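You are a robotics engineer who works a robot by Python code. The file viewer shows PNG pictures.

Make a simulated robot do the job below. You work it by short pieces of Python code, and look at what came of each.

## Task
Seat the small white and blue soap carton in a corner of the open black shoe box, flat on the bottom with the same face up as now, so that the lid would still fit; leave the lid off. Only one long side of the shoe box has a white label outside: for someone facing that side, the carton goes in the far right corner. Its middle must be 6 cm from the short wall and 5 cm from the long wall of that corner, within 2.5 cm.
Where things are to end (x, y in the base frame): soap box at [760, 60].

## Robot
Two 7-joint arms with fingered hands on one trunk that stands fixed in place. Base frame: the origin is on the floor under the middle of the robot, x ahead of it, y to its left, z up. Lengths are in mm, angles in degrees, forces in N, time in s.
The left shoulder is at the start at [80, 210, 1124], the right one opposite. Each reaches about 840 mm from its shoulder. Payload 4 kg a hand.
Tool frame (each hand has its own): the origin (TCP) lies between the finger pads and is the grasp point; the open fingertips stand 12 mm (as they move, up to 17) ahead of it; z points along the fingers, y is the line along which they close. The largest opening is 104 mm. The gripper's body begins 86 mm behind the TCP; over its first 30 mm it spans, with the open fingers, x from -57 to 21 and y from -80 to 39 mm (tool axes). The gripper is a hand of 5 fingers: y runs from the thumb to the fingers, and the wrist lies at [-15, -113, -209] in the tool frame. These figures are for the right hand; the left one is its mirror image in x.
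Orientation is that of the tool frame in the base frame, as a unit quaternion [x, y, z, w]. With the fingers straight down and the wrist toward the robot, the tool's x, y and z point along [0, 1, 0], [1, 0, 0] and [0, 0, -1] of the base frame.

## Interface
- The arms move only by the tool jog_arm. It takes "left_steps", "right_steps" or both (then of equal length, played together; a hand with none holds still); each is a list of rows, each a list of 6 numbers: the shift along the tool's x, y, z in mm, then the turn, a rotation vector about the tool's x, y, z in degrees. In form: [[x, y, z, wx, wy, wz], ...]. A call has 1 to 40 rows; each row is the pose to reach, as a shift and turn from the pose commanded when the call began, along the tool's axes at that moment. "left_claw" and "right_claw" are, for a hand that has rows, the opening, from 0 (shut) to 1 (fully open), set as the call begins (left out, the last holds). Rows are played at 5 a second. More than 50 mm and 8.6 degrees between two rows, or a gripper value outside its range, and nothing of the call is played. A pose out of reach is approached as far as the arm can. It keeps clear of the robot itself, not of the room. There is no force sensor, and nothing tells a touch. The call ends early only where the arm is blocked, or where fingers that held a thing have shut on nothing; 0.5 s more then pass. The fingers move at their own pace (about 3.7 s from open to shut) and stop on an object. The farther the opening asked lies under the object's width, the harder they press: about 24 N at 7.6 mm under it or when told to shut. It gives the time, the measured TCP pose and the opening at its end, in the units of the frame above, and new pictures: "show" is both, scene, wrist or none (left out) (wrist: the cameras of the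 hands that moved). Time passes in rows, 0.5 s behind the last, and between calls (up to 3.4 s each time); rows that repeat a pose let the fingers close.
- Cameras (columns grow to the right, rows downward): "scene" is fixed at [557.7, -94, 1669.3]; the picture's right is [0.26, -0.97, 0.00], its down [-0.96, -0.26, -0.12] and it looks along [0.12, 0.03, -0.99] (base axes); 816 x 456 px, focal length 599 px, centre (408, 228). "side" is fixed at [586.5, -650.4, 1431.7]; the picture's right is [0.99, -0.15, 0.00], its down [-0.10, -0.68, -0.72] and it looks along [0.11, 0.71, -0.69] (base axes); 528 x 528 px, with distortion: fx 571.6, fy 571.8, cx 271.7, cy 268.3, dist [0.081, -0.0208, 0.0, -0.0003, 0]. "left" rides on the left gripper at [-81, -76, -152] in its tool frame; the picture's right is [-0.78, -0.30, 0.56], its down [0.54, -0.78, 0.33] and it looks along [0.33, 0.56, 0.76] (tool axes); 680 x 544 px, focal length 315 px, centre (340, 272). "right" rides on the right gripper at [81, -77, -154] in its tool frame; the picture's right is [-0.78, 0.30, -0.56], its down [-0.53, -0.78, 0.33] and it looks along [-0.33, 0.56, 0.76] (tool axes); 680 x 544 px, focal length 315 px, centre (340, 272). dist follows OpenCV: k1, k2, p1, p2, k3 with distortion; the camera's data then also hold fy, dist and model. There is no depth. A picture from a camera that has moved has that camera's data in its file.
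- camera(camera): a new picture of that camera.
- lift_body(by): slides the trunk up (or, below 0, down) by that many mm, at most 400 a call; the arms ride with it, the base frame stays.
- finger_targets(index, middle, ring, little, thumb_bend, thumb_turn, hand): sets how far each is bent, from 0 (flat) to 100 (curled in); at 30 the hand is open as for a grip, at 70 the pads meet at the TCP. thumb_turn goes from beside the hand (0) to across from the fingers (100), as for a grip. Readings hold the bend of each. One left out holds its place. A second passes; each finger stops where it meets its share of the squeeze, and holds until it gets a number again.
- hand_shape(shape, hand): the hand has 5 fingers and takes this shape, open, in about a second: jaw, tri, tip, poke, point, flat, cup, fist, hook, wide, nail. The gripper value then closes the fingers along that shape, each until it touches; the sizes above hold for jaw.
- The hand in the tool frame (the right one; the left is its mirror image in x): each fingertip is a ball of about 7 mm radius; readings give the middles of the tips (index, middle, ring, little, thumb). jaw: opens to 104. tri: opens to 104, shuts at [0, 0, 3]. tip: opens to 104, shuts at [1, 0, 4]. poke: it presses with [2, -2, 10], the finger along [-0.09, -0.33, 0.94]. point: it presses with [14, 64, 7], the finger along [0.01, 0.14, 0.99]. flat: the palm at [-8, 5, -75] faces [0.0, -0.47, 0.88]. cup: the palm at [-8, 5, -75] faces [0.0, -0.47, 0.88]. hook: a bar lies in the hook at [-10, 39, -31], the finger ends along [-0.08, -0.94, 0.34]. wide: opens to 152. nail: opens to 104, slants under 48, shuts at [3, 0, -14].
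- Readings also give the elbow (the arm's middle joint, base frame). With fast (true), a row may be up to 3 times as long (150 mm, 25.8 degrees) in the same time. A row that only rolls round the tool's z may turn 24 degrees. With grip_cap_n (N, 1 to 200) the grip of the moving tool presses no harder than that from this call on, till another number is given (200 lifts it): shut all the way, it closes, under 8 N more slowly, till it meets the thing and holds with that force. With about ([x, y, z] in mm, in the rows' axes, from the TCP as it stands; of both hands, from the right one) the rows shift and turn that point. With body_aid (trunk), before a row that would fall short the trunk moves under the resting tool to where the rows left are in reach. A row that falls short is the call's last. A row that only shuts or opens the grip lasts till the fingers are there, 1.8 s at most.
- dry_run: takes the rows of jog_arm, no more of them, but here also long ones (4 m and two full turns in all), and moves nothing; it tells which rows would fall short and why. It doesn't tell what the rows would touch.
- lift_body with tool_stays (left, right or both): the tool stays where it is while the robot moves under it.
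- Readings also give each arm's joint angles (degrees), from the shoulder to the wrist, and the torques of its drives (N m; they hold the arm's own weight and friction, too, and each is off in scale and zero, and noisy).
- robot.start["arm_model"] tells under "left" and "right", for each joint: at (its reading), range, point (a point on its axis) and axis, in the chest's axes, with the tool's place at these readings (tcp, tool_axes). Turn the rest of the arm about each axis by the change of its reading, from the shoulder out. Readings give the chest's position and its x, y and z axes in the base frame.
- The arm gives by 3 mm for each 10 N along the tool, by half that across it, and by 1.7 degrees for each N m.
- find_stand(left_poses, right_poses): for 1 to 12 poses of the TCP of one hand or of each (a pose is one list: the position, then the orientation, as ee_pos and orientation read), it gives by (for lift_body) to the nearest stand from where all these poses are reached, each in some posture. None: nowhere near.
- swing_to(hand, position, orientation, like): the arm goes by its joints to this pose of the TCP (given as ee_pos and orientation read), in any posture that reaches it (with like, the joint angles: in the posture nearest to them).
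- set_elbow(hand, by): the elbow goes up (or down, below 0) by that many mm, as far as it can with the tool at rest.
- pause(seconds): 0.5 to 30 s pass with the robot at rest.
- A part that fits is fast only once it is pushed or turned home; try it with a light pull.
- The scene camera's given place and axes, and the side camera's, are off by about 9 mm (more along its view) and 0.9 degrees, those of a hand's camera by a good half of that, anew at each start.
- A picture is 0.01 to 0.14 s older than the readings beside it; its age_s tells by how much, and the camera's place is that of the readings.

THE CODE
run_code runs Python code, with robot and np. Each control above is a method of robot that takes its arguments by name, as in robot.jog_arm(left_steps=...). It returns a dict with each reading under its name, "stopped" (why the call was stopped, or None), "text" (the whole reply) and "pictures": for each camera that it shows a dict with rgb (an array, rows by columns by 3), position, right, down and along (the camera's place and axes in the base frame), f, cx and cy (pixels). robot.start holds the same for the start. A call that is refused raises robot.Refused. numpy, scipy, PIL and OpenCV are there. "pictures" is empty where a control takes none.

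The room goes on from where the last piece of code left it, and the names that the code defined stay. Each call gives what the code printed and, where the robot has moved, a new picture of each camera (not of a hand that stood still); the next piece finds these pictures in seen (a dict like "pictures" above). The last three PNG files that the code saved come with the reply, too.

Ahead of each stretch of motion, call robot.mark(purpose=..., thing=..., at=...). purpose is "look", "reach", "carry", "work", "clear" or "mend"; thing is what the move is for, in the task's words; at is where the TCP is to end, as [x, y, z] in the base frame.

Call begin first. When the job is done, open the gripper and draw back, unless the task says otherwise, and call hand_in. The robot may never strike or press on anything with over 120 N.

Request:
begin()

```text
The code runs in /workdir/runs/start0.
clock: 0.0
left_ee_pos: [572.4, 154.7, 1026.6]
left_orientation: [0.707, 0.707, -0.001, -0.001]
left_width: 103.4
left_shape: jaw
left_bend: [30.0, 30.0, 30.0, 30.0, 30.0, 97.0]
left_fingertips: [[-5.2, 57.7, 2.8], [10.7, 59.0, 4.5], [28.1, 59.6, 0.0], [43.0, 57.2, -18.6], [0.1, -59.5, 1.6]]
left_joint angles: [-4.7, 61.4, -1.8, 90.7, -2.3, -115.1, 4.4]
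left_joint torques: [1.19, 13.33, 1.2, 2.87, 0.06, 0.76, 0.19]
left_elbow: [332.0, 192.2, 964.0]
right_ee_pos: [497.2, -273.5, 1082.7]
right_orientation: [0.707, 0.707, -0.001, -0.001]
right_width: 103.8
right_shape: jaw
right_bend: [30.0, 30.0, 30.0, 30.0, 30.0, 97.0]
right_fingertips: [[6.1, 57.8, 2.7], [-11.1, 59.3, 3.7], [-27.6, 58.9, -0.4], [-42.7, 56.8, -18.7], [0.4, -58.9, 2.1]]
right_joint angles: [44.0, 77.3, -34.4, 100.5, 54.1, -115.5, 26.2]
right_joint torques: [0.26, 11.2, 3.6, 0.31, -0.41, 0.8, -0.09]
right_elbow: [280.8, -419.4, 1043.5]
trunk travel left (down, up): [-499.0, 341.0]
chest position: [4.0, -0.5, 1123.9]
chest axes: [[1.0, -0.0002, -0.003], [0.0002, 1.0, 0.0007], [0.003, -0.0007, 1.0]]
at 0 s; pictures: scene, right, left, side
```

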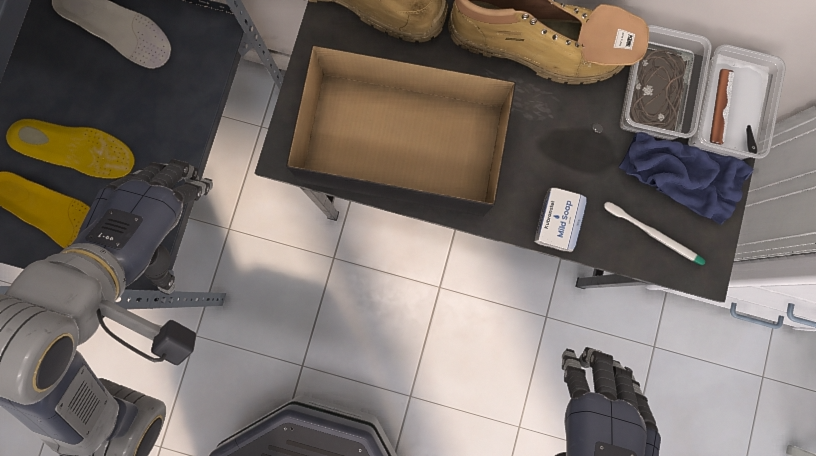

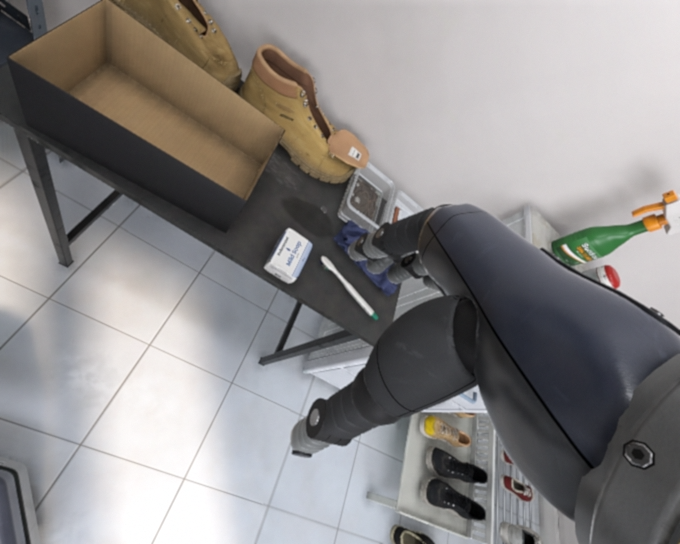

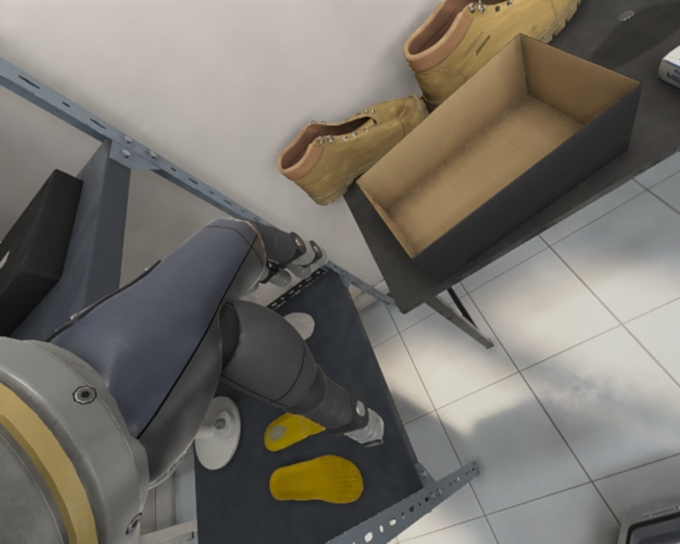

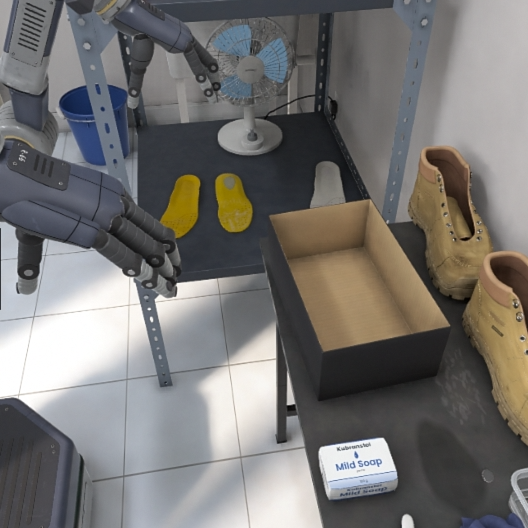

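```python
from PIL import Image
import cv2
P=robot.start["pictures"]
for k,v in P.items():
    print(k,{a:(b if a!='rgb' else b.shape) for a,b in v.items()})
print({k:v for k,v in robot.start.items() if k not in('pictures','text')})
def crop(pic,box,s,name):
    im=Image.fromarray(np.asarray(pic['rgb']).astype(np.uint8)).crop(box)
    im=im.resize((im.width*s,im.height*s),Image.BICUBIC); im.save(name)
crop(P['scene'],(510,170,620,270),9,'a.png')
crop(P['side'],(300,420,420,520),9,'b.png')
crop(P['scene'],(270,30,540,230),4,'c.png')
```

```text
scene {'position': array([ 557.7,  -94. , 1669.3]), 'right': array([ 0.259 , -0.9659,  0.    ]), 'down': array([-0.959 , -0.2572, -0.1195]), 'along': array([ 0.1154,  0.031 , -0.9928]), 'f': 598.9, 'cx': 408.0, 'cy': 228.0, 'age_s': 0.053, 'rgb': (456, 816, 3)}
right {'position': array([ 419.6, -190.9, 1236.1]), 'right': array([ 0.2947, -0.7767,  0.5567]), 'down': array([-0.7781, -0.5332, -0.3321]), 'along': array([ 0.5548, -0.3352, -0.7614]), 'f': 315.2, 'cx': 340.0, 'cy': 272.0, 'age_s': 0.031, 'rgb': (544, 680, 3)}
left {'position': array([ 496.7,   73.6, 1179.2]), 'right': array([-0.2966, -0.7757, -0.5571]), 'down': array([-0.7774,  0.5349, -0.331 ]), 'along': array([ 0.5547,  0.3349, -0.7617]), 'f': 315.2, 'cx': 340.0, 'cy': 272.0, 'age_s': 0.026, 'rgb': (544, 680, 3)}
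side {'position': array([ 586.5, -650.4, 1431.7]), 'right': array([ 0.9884, -0.1518,  0.    ]), 'down': array([-0.1049, -0.683 , -0.7228]), 'along': array([ 0.1097,  0.7145, -0.691 ]), 'f': 571.6, 'cx': 271.7, 'cy': 268.3, 'fy': 571.8, 'dist': array([ 0.081 , -0.0208,  0.    , -0.0003,  0.    ]), 'model': 'radial', 'age_s': 0.056, 'rgb': (528, 528, 3)}
{'stopped': None, 'clock': 0.0, 'left_ee_pos': [572.4, 154.7, 1026.6], 'left_orientation': [0.707, 0.707, -0.001, -0.001], 'left_width': 103.4, 'left_shape': 'jaw', 'left_bend': [30.0, 30.0, 30.0, 30.0, 30.0, 97.0], 'left_fingertips': [[-5.2, 57.7, 2.8], [10.7, 59.0, 4.5], [28.1, 59.6, 0.0], [43.0, 57.2, -18.6], [0.1, -59.5, 1.6]], 'left_joint angles': [-4.7, 61.4, -1.8, 90.7, -2.3, -115.1, 4.4], 'left_joint torques': [1.19, 13.33, 1.2, 2.87, 0.06, 0.76, 0.19], 'left_elbow': [332.0, 192.2, 964.0], 'right_ee_pos': [497.2, -273.5, 1082.7], 'right_orientation': [0.707, 0.707, -0.001, -0.001], 'right_width': 103.8, 'right_shape': 'jaw', 'right_bend': [30.0, 30.0, 30.0, 30.0, 30.0, 97.0], 'right_fingertips': [[6.1, 57.8, 2.7], [-11.1, 59.3, 3.7], [-27.6, 58.9, -0.4], [-42.7, 56.8, -18.7], [0.4, -58.9, 2.1]], 'right_joint angles': [44.0, 77.3, -34.4, 100.5, 54.1, -115.5, 26.2], 'right_joint torques': [0.26, 11.2, 3.6, 0.31, -0.41, 0.8, -0.09], 'right_elbow': [280.8, -419.4, 1043.5], 'trunk travel left (down, up)': [-499.0, 341.0], 'chest position': [4.0, -0.5, 1123.9], 'chest axes': [[1.0, -0.0002, -0.003], [0.0002, 1.0, 0.0007], [0.003, -0.0007, 1.0]], 'arm_model': {'left': {'at': [-4.67, 61.35, -1.8, 90.72, -2.28, -115.12, 4.39], 'range': [[-107.0, 107.0], [-66.0, 124.0], [-147.0, 147.0], [2.0, 147.0], [-164.0, 164.0], [-115.0, 115.0], [-172.0, 172.0]], 'point': [[76.4, 210.8, 70.2], [76.6, 210.8, 0.2], [155.5, 204.3, -42.7],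 [330.0, 190.7, -160.4], [356.7, 185.5, -66.2], [450.8, 171.5, 114.3], [493.2, 171.4, 58.6]], 'axis': [[-0.003, 0.0007, 1.0], [-0.0814, -0.9967, 0.0005], [-0.8761, 0.0718, 0.4767], [-0.0963, -0.995, -0.0271], [-0.4613, 0.0687, -0.8846], [-0.0611, -0.9971, -0.0456], [-0.6055, 0.0007, 0.7958]], 'slides': [False, False, False, False, False, False, False], 'tcp': [565.2, 156.3, -94.4], 'tool_axes': [[0.0002, 1.0, -0.0008], [1.0, -0.0002, 0.0047], [0.0047, -0.0008, -1.0]]}, 'right': {'at': [44.04, 77.27, -34.45, 100.54, 54.11, -115.45, 26.25], 'range': [[-107.0, 107.0], [-66.0, 124.0], [-147.0, 147.0], [2.0, 147.0], [-164.0, 164.0], [-115.0, 115.0], [-172.0, 172.0]], 'point': [[76.4, -209.2, 70.5], [76.6, -209.2, 0.5], [139.8, -270.2, -19.1], [276.7, -418.3, -81.0], [297.9, -367.6, 0.2], [376.3, -285.9, 170.0], [418.7, -286.0, 114.2]], 'axis': [[0.003, -0.0007, -1.0], [-0.6952, -0.7188, -0.0016], [0.7018, -0.6783, -0.2178], [-0.4853, -0.6791, 0.5508], [0.3843, 0.4002, 0.832], [0.3517, -0.8967, 0.2688], [0.6056, -0.0011, -0.7958]], 'slides': [False, False, False, False, False, False, False], 'tcp': [490.8, -271.2, -38.7], 'tool_axes': [[0.0003, 1.0, -0.0011], [1.0, -0.0003, 0.0048], [0.0048, -0.0011, -1.0]]}}}
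at 0 s; pictures: a.png, b.png, c.png
```

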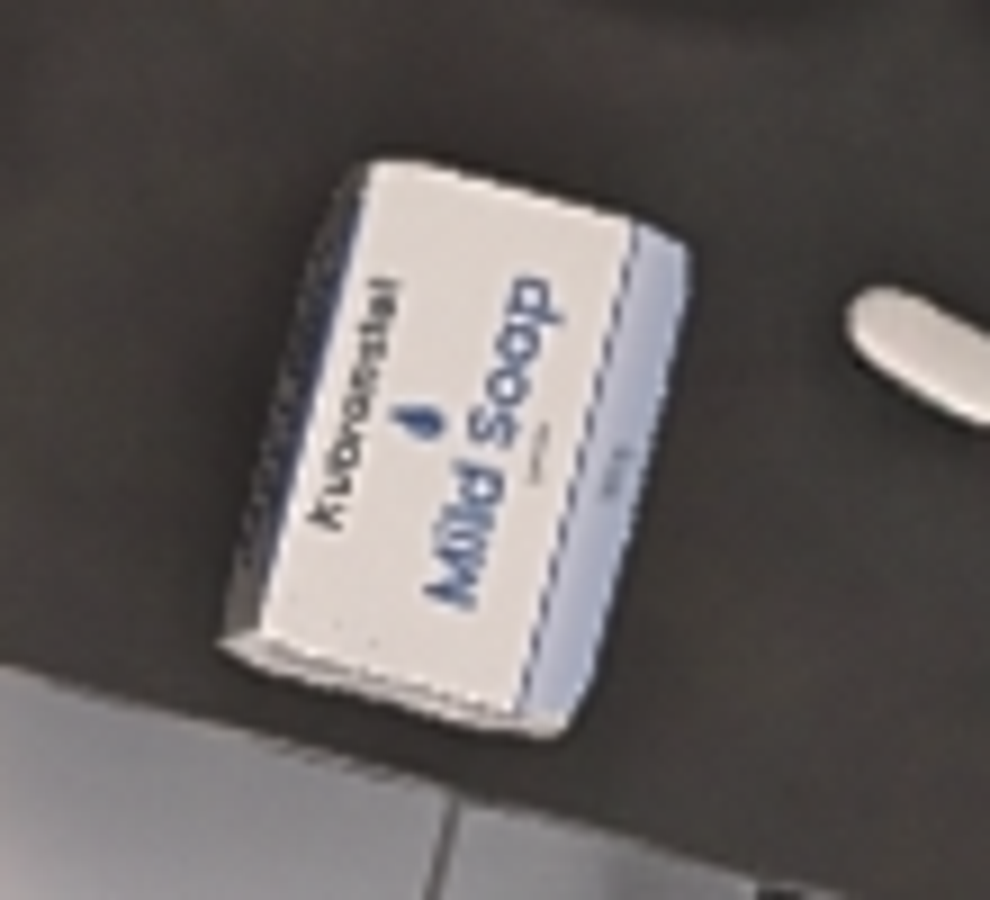

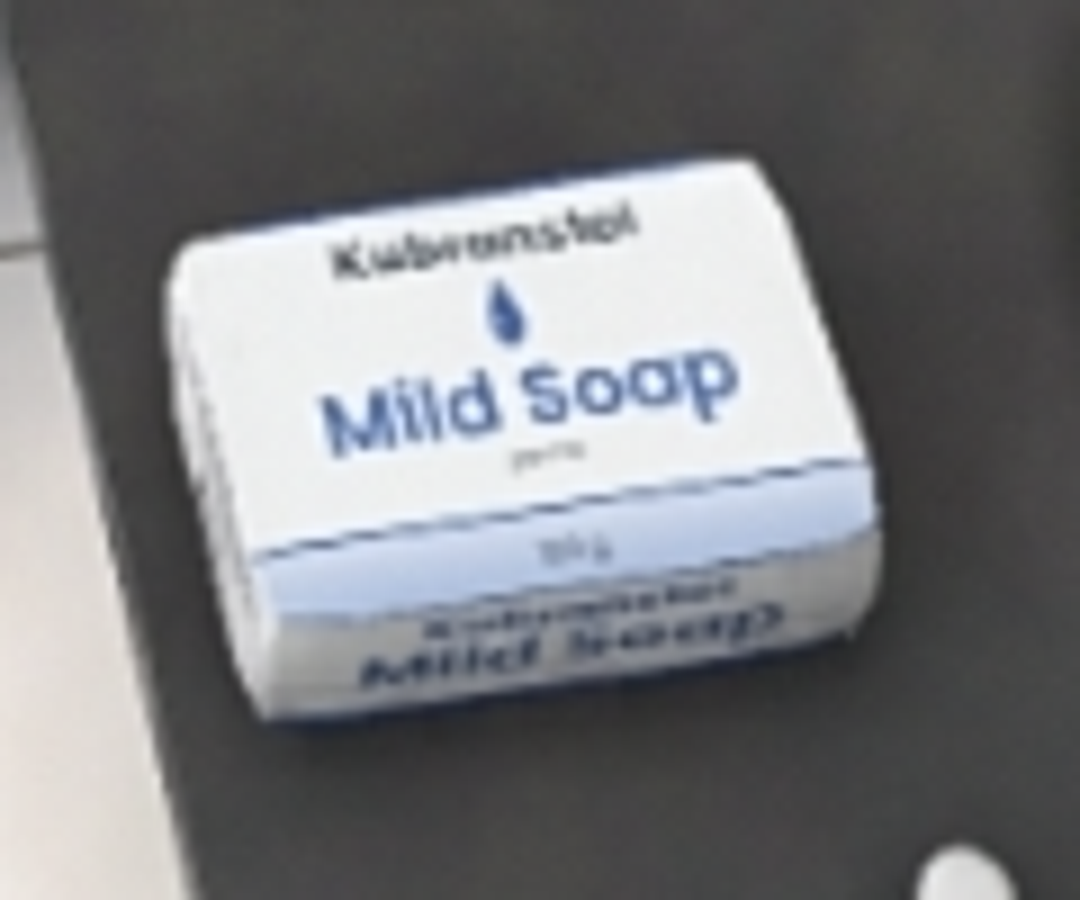

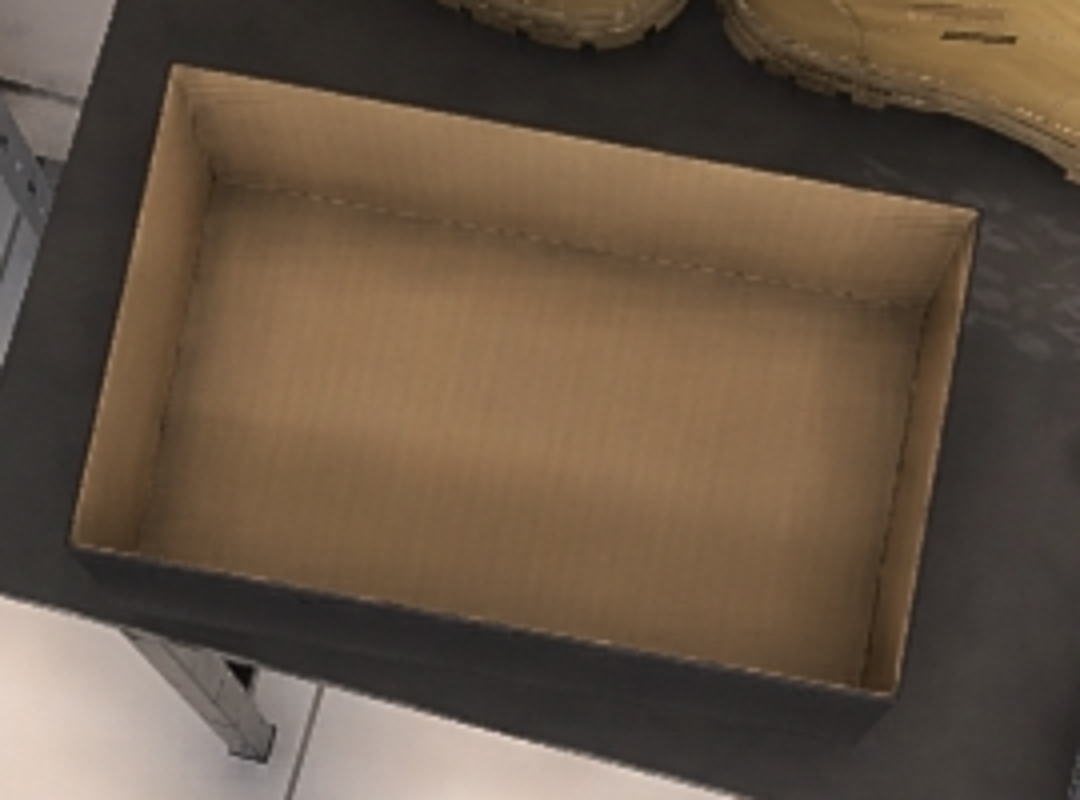

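```python
crop(P['side'],(255,185,465,410),5,'a.png')
crop(P['right'],(0,0,330,300),4,'b.png')
crop(P['left'],(340,20,680,300),4,'c.png')
```

```text
at 0 s; pictures: a.png, b.png, c.png
```

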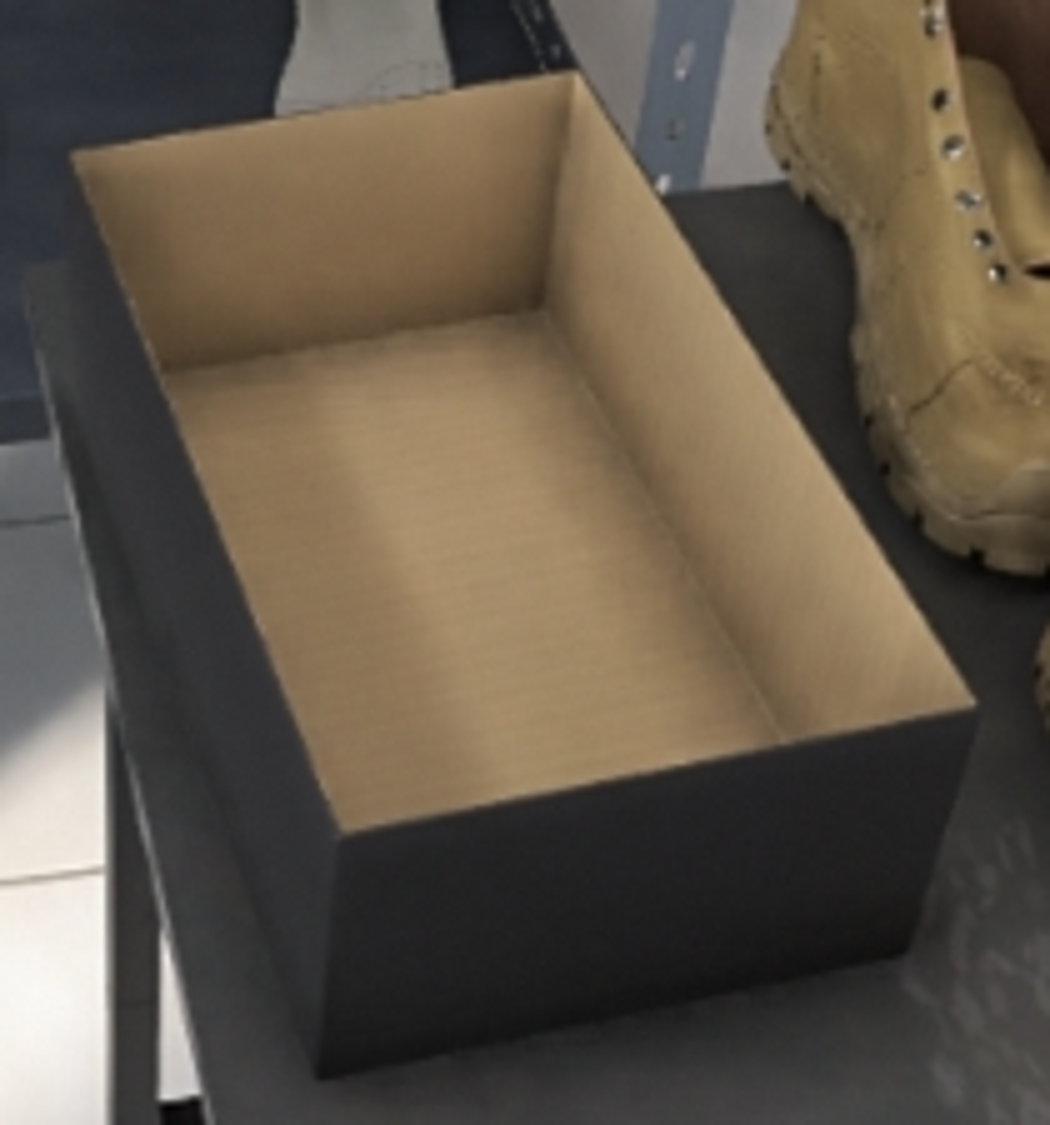

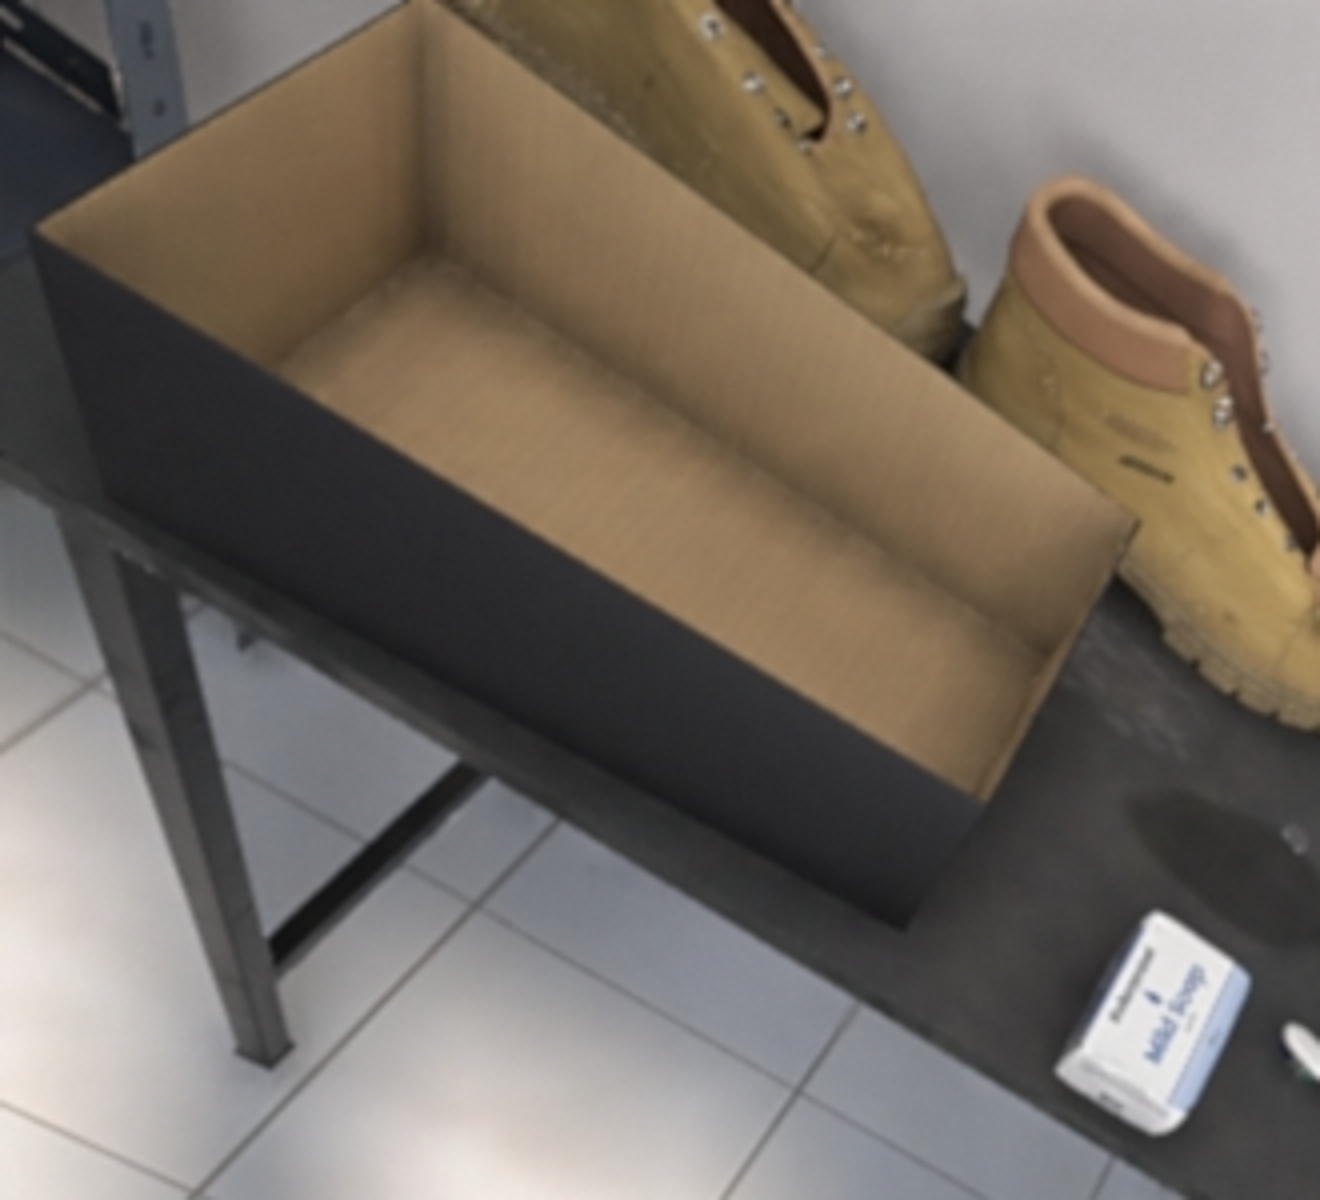

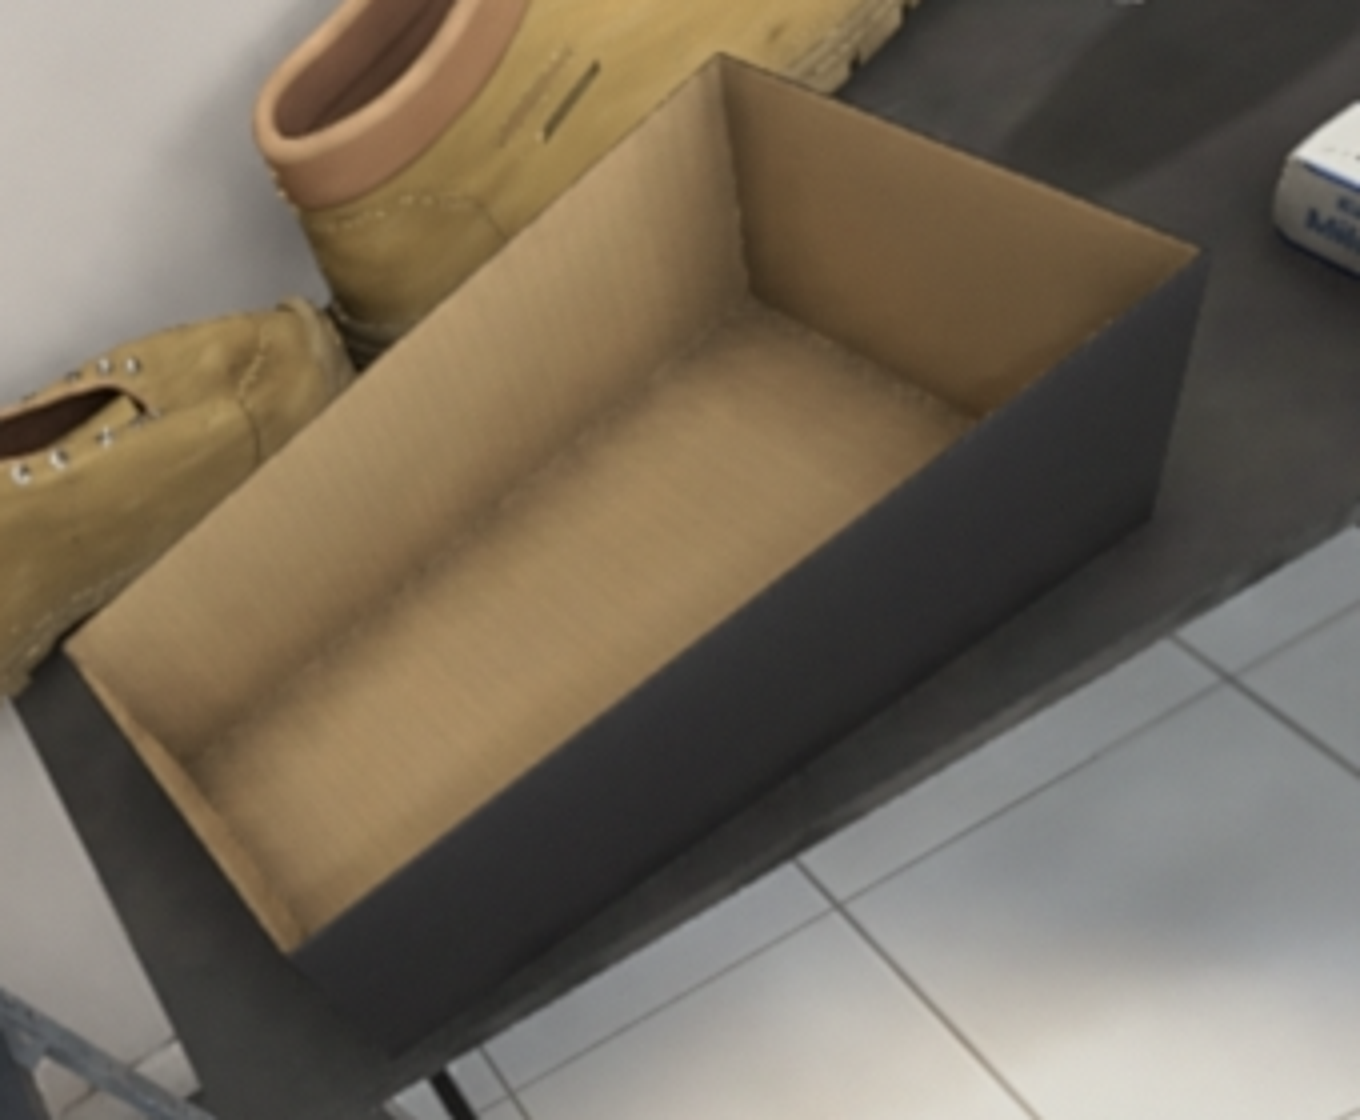

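```python
from scipy.spatial.transform import Rotation as Rot
from scipy.optimize import least_squares
np.set_printoptions(precision=1,suppress=True,linewidth=150)
def proj(pic,X,d=np.zeros(6)):
    R=np.array([pic['right'],pic['down'],pic['along']])
    c=(np.atleast_2d(X)-np.array(pic['position']))@R.T
    c=Rot.from_rotvec(np.radians(d[3:])).apply(c-d[:3])
    x=c[:,0]/c[:,2];y=c[:,1]/c[:,2]
    if 'dist' in pic:
        k1,k2,p1,p2,k3=pic['dist'];r=x*x+y*y;g=1+k1*r+k2*r*r+k3*r**3
        x,y=x*g+2*p1*x*y+p2*(r+2*x*x),y*g+p1*(r+2*y*y)+2*p2*x*y
    return np.stack([pic['f']*x+pic['cx'],pic.get('fy',pic['f'])*y+pic['cy']],1)
sc=lambda u,v:('scene',np.array([u/4+270,v/4+30]))
sd=lambda u,v:('side',np.array([u/5+255,v/5+185]))
rt=lambda u,v:('right',np.array([u/4,v/4]))
lf=lambda u,v:('left',np.array([u/4+340,v/4+20]))
sc2=lambda u,v:('scene',np.array([u/9+510,v/9+170]))
sd2=lambda u,v:('side',np.array([u/9+300,v/9+420]))
obs={'NL':[sc(73,543),sd(72,153),rt(36,230),lf(291,955)],
'FL':[sc(173,64),sd(577,71),lf(65,648)],
'FR':[sc(979,212),sd(977,705),rt(1138,520),lf(720,53)],
'NR':[sc(895,696),sd(340,836),rt(984,802),lf(1205,252)],
'NRb':[sd(318,1079),rt(905,930),lf(1150,518),sc(857,742)],
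'FLi':[sc(215,180),sd(545,310),rt(430,252)],
'FRi':[sc(925,308),lf(752,292)],
'NLb':[rt(108,497),lf(392,1062)],
'drop':[sc2(420,422),sd2(506,318),rt(1154,998)],
'bl1':[sc2(636,222),sd2(866,462),rt(1236,962)],
'bl2':[sc2(516,708),sd2(252,560),rt(1168,1112)],
'c1':[sc2(372,163),sd2(752,158),rt(1155,912)],
'c2':[sc2(260,630),sd2(190,240),rt(1082,1047)],
}
PICS={k:(v,k) for k,v in P.items()}
def ba(obs,PICS):
    names=list(obs);cams=['scene','side','right','left']
    sig={'scene':[5,5,8,.5,.5,.5],'side':[5,5,8,.5,.5,.5],'right':[3,3,4,.3,.3,.3],'left':[3,3,4,.3,.3,.3]}
    def res(p):
        D={c:p[6*i:6*i+6] for i,c in enumerate(cams)};X=p[24:].reshape(-1,3);r=[]
        for c in cams:r+=list(D[c]/sig[c])
        for n,x in zip(names,X):
            for c,uv in obs[n]: r+=list((proj(PICS[c][0],x,D[PICS[c][1]])[0]-uv)/0.6)
        return np.array(r)
    s=least_squares(res,np.r_[np.zeros(24),np.tile([750,-100,800.],len(names))],loss='soft_l1')
    D={c:s.x[6*i:6*i+6] for i,c in enumerate(cams)}
    print('rms',np.sqrt(np.mean(s.fun[24:]**2))*.6)
    return D,dict(zip(names,s.x[24:].reshape(-1,3)))
D,X=ba(obs,PICS)
for k in D:print(k,D[k])
for k in X:print(k,X[k])
for a,b in [('NL','NR'),('FL','FR'),('NL','FL'),('NR','FR'),('bl2','bl1'),('c2','c1')]:
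    d=X[b]-X[a];print(a,b,np.linalg.norm(d),np.degrees(np.arctan2(d[1],d[0])))
```

```text
rms 0.25182894275209516
scene [-0.5 -2.6 -6.1 -0.4 -0.4  0.6]
side [ 2.7 -2.6 -0.3 -0.2 -0.2 -0.2]
right [-1.9 -0.1  4.  -0.1  0.2  0. ]
left [  1.7   0.6 -15.1  -0.1  -0.2  -0.4]
NL [707.4 123.  817.6]
FL [893.1 140.5 817.8]
FR [ 919.6 -164.8  818. ]
NR [ 734.5 -180.9  816.6]
NRb [ 734.7 -181.9  701.6]
FLi [893.4 139.3 704.7]
FRi [ 918.1 -163.2  709.5]
NLb [708.5 126.5 699.6]
drop [ 758.2 -291.2  734.4]
bl1 [ 803.3 -319.7  734.3]
bl2 [ 713.4 -320.3  732.6]
c1 [ 801.2 -271.9  734.2]
c2 [ 714.8 -272.6  734.6]
NL NR 305.1054823166192 -84.91012896354059
FL FR 306.43813621239593 -85.03601151286723
NL FL 186.54030715048822 5.3950425990575965
NR FR 185.87011098495412 4.985065189553566
bl2 bl1 89.90684301080196 0.4133776932995277
c2 c1 86.33906037024526 0.4687280523884704
at 0 s; pictures: none, as the robot has not moved
```

```python
AM=robot.start['arm_model']
def fk(hand,q,allp=False):
    m=AM[hand];R=np.eye(3);t=np.zeros(3);pts=[]
    for i in range(7):
        p=np.array(m['point'][i]);a=np.array(m['axis'][i]);a=a/np.linalg.norm(a)
        pts.append(R@p+t)
        Ri=Rot.from_rotvec(a*np.radians(q[i]-m['at'][i])).as_matrix()
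        t=R@(p-Ri@p)+t;R=R@Ri
    T=R@np.array(m['tcp'])+t;A=R@np.array(m['tool_axes']).T
    return (T,A,np.array(pts)) if allp else (T,A)
for e in [2,5,10,15,20,25,30,35,40,50,60]:
    q=list(AM['right']['at']);q[3]=e
    T,A,p=fk('right',q,True);print(e,np.linalg.norm(p[5]-p[1]),A.T@(p[5]-T))
crop(P['side'],(0,110,210,320),5,'a.png')
crop(P['side'],(70,0,250,130),6,'b.png')
crop(P['scene'],(0,140,240,456),4,'c.png')
```

```text
2 599.2987885447718 [ -15.  -113.5 -209.2]
5 597.7707919130704 [ -15.  -113.5 -209.2]
10 594.3143701625777 [ -15.  -113.5 -209.2]
15 589.7266372489659 [ -15.  -113.5 -209.2]
20 584.0163261830357 [ -15.  -113.5 -209.2]
25 577.194306867034 [ -15.  -113.5 -209.2]
30 569.2735654031903 [ -15.  -113.5 -209.2]
35 560.269179373951 [ -15.  -113.5 -209.2]
40 550.1982891409654 [ -15.  -113.5 -209.2]
50 526.9356717761196 [ -15.  -113.5 -209.2]
60 499.6627558866034 [ -15.  -113.5 -209.2]
at 0 s; pictures: a.png, b.png, c.png
```

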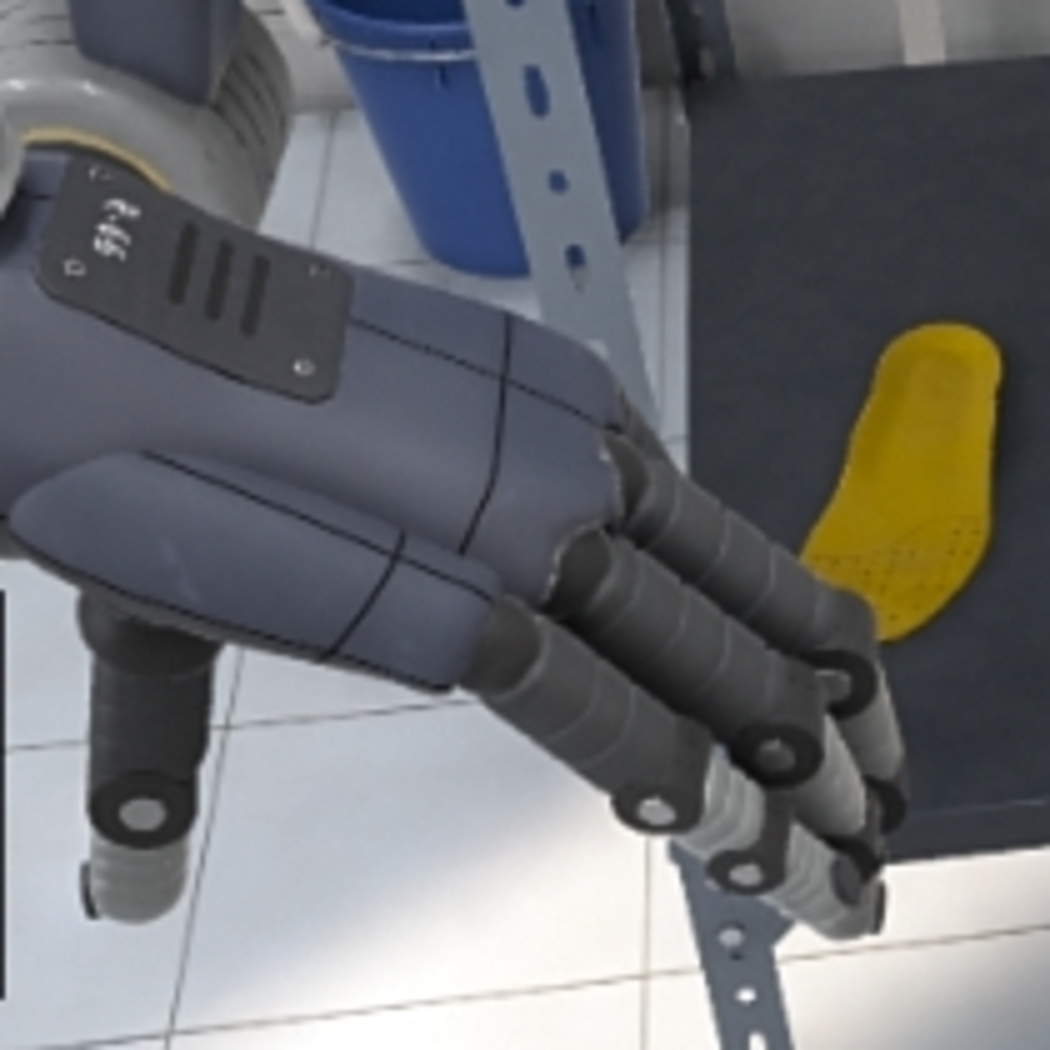

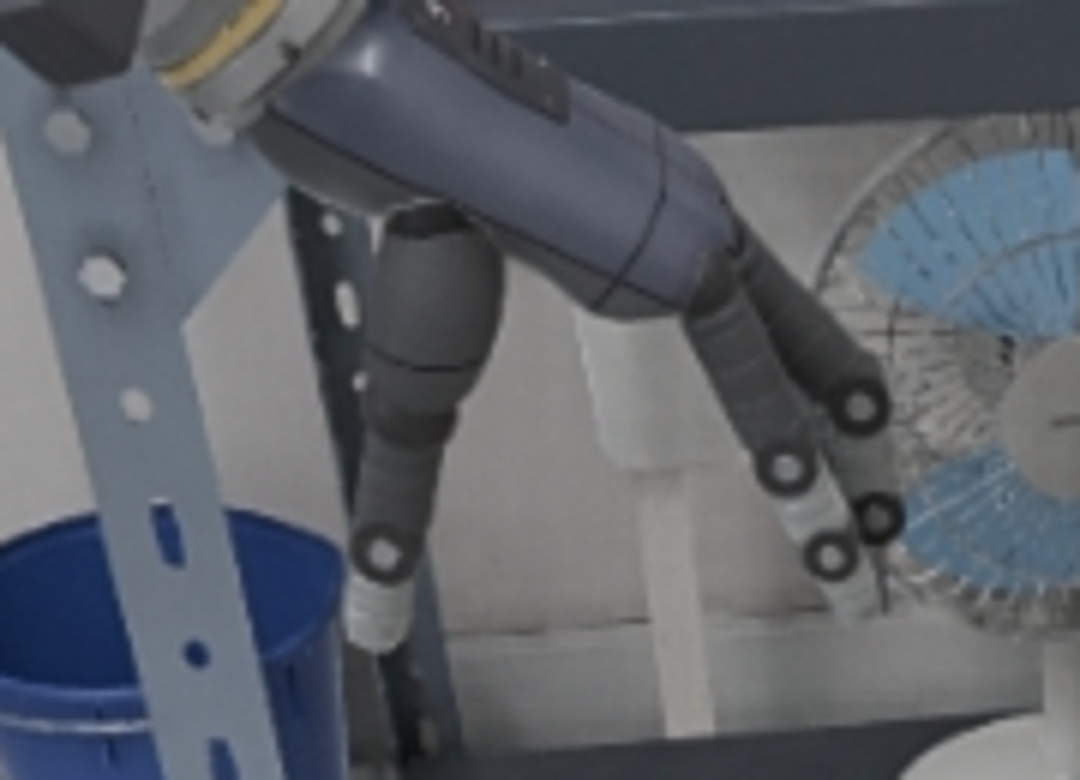

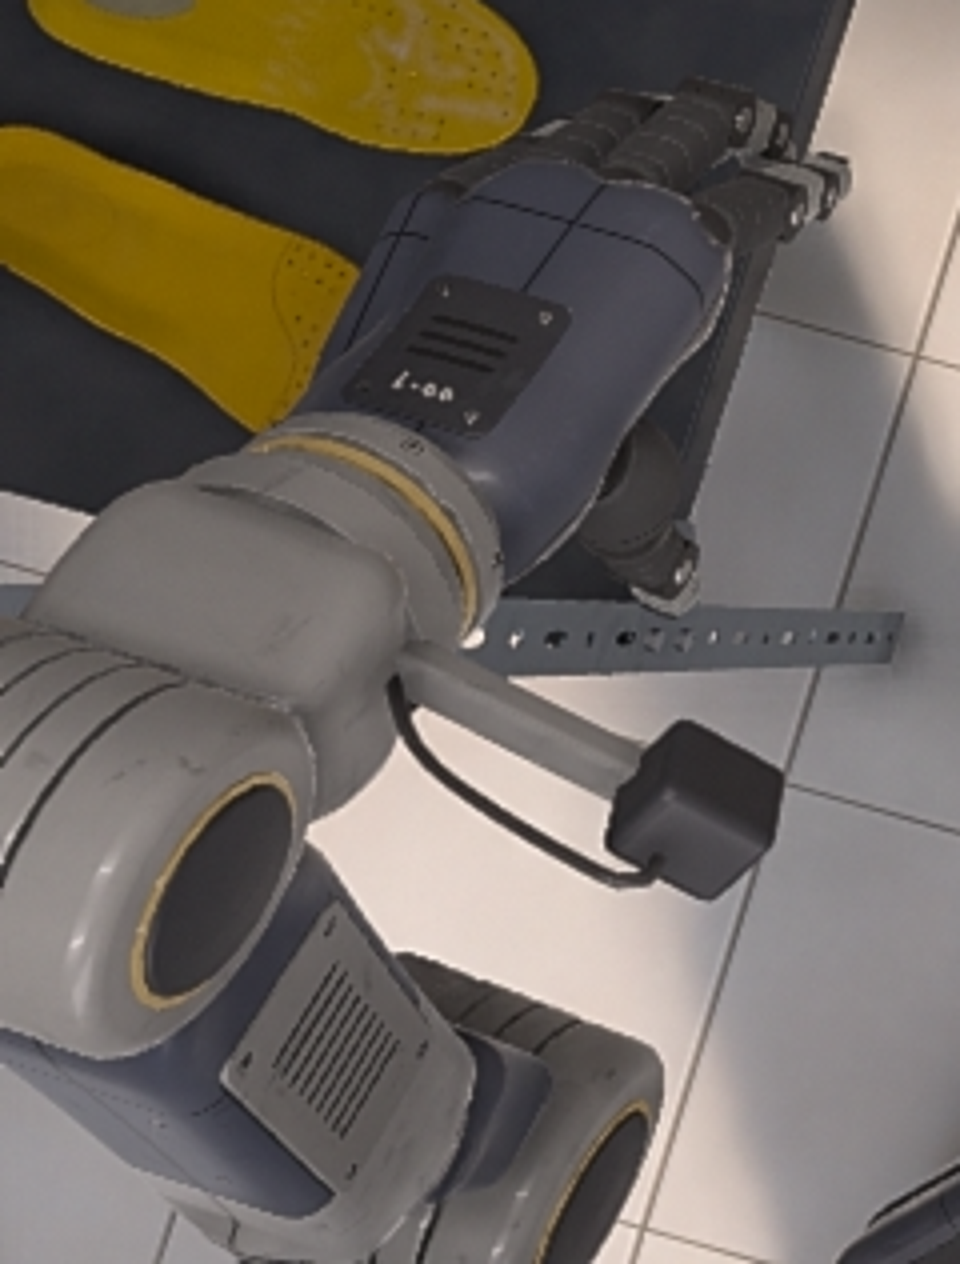

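```python
def pose(r,h): return np.array(r[h+'_ee_pos']),Rot.from_quat(r[h+'_orientation']).as_matrix()
def rectify(pic,d,T,A,x0,s=3):
    ys=np.arange(-170,100,1/s);zs=np.arange(-260,30,1/s)
    Y,Z=np.meshgrid(ys,zs);pts=np.stack([np.full(Y.size,x0),Y.ravel(),Z.ravel()],1)@A.T+T
    uv=proj(pic,pts,d)-.5
    im=cv2.remap(np.asarray(pic['rgb']).astype(np.uint8),uv[:,0].reshape(Y.shape).astype('f'),uv[:,1].reshape(Y.shape).astype('f'),cv2.INTER_CUBIC)
    im=(255*(im/255.)**.7).astype(np.uint8)
    for y in range(-160,100,20):
        cv2.line(im,((y+170)*s,0),((y+170)*s,im.shape[0]),(255,0,0) if y==0 else (0,200,0),1);cv2.putText(im,str(y),((y+170)*s,12),0,.4,(255,255,0))
    for z in range(-240,30,20):
        cv2.line(im,(0,(z+260)*s),(im.shape[1],(z+260)*s),(255,0,0) if z==0 else (0,200,0),1);cv2.putText(im,str(z),(0,(z+260)*s),0,.4,(255,255,0))
    return im
TL,AL=pose(robot.start,'left');TR,AR=pose(robot.start,'right')
Image.fromarray(rectify(P['side'],D['side'],TL,AL,0)).save('a.png')
Image.fromarray(rectify(P['right'],np.zeros(6),TR,AR,0)).save('b.png')
Image.fromarray(rectify(P['side'],D['side'],TL,AL,15)).save('c.png')
```

```text
at 0 s; pictures: a.png, b.png, c.png
```

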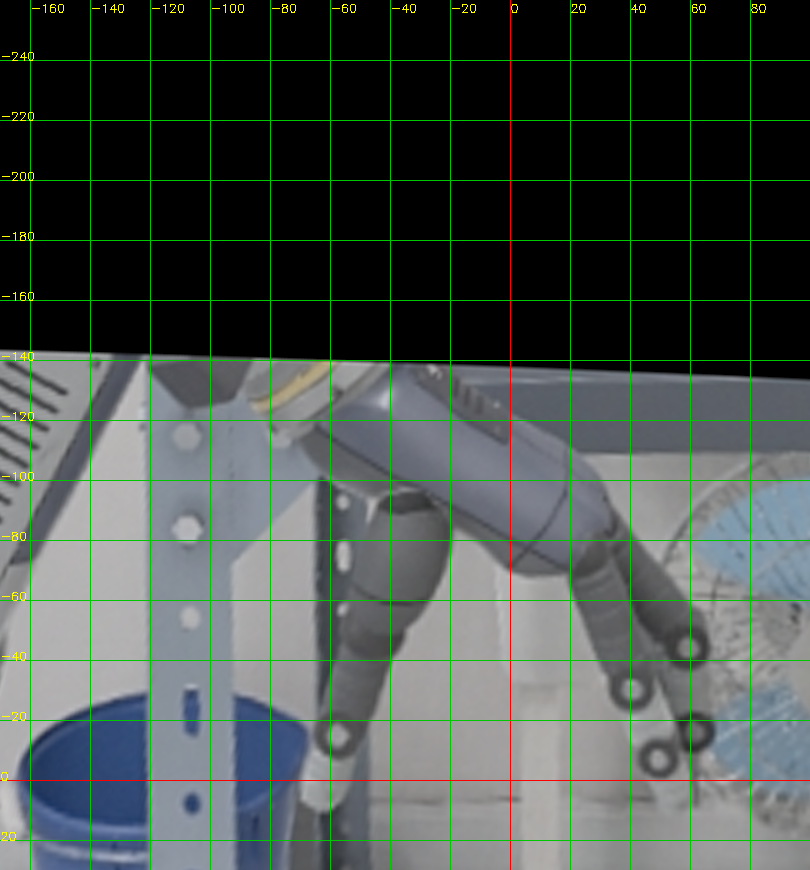

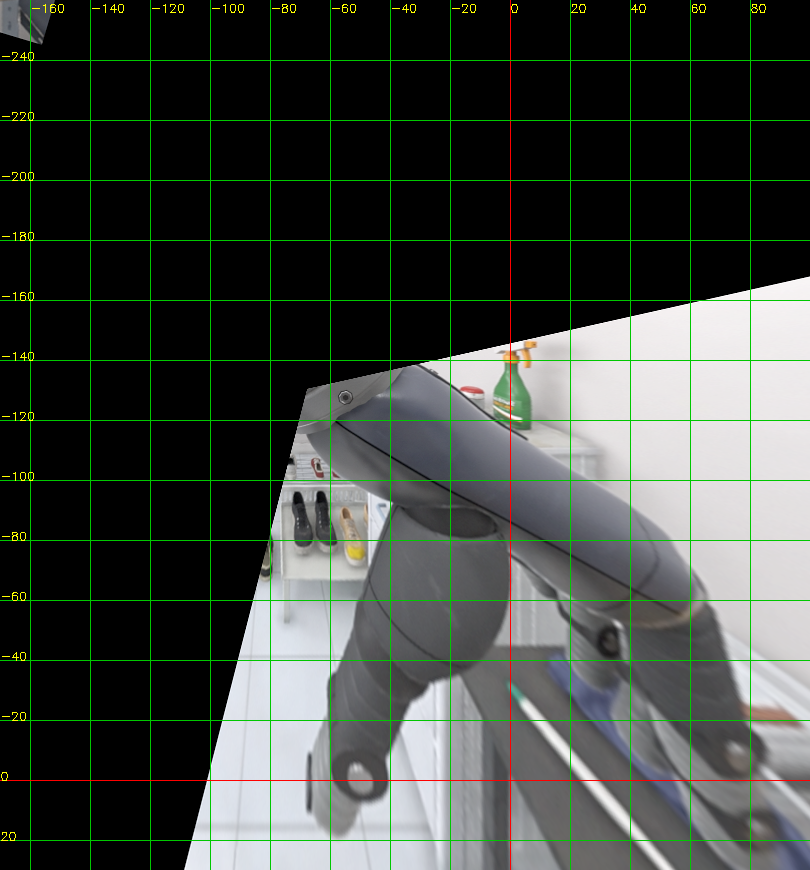

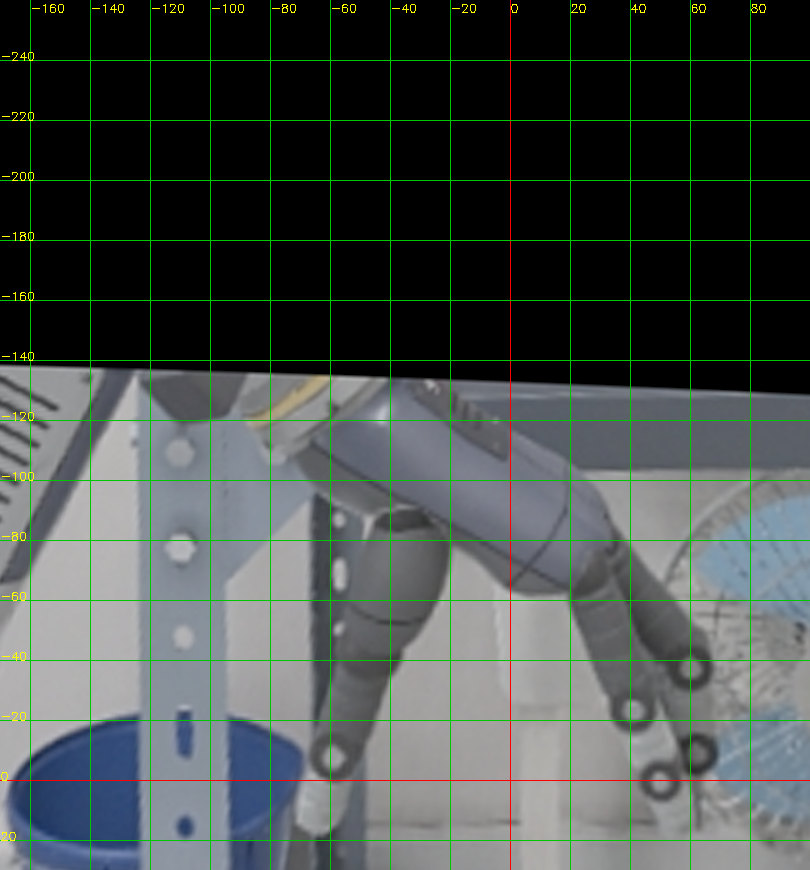

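```python
Image.fromarray(rectify(P['side'],D['side'],TR,AR,-15)).save('a.png')
Image.fromarray(rectify(P['side'],D['side'],TR,AR,0)).save('b.png')
A0=np.array([[0,1,0],[1,0,0],[0,0,-1.]]).T
def ori(yaw,pitch,roll):
    # yaw about base z; pitch: fingers swing forward; roll: wrist leans to the little-finger side (right hand)
    return Rot.from_euler('z',yaw,degrees=True).as_matrix()@A0@Rot.from_euler('x',-pitch,degrees=True).as_matrix()@Rot.from_euler('y',roll,degrees=True).as_matrix()
W=np.array([-15,-113.5,-209.2]);SH=np.array([80.6,-209.7])
A=ori(10,8,10)
for x in [750,755,760,763,766,769,772,775,780]:
    T=np.array([x,35,735.]);w=T+A@W
    r=robot.find_stand(right_poses=[list(T)+list(Rot.from_matrix(A).as_quat())])
    print(x,w,np.linalg.norm(w[:2]-SH),r if not isinstance(r,dict) else r['text'])
```

```text
750 [620.3 -39.8 920.6] 565.8292247946977 by: -200.0
755 [625.3 -39.8 920.6] 570.6003548171843 by: None
760 [630.3 -39.8 920.6] 575.3753715647073 by: None
763 [633.3 -39.8 920.6] 578.2422071888751 by: None
766 [636.3 -39.8 920.6] 581.1103872295683 by: None
769 [639.3 -39.8 920.6] 583.9798918777392 by: None
772 [642.3 -39.8 920.6] 586.8507017027183 by: None
775 [645.3 -39.8 920.6] 589.7227976434435 by: None
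780 [650.3 -39.8 920.6] 594.5124316161422 by: None
at 0 s; pictures: scene, side, a.png, b.png
```

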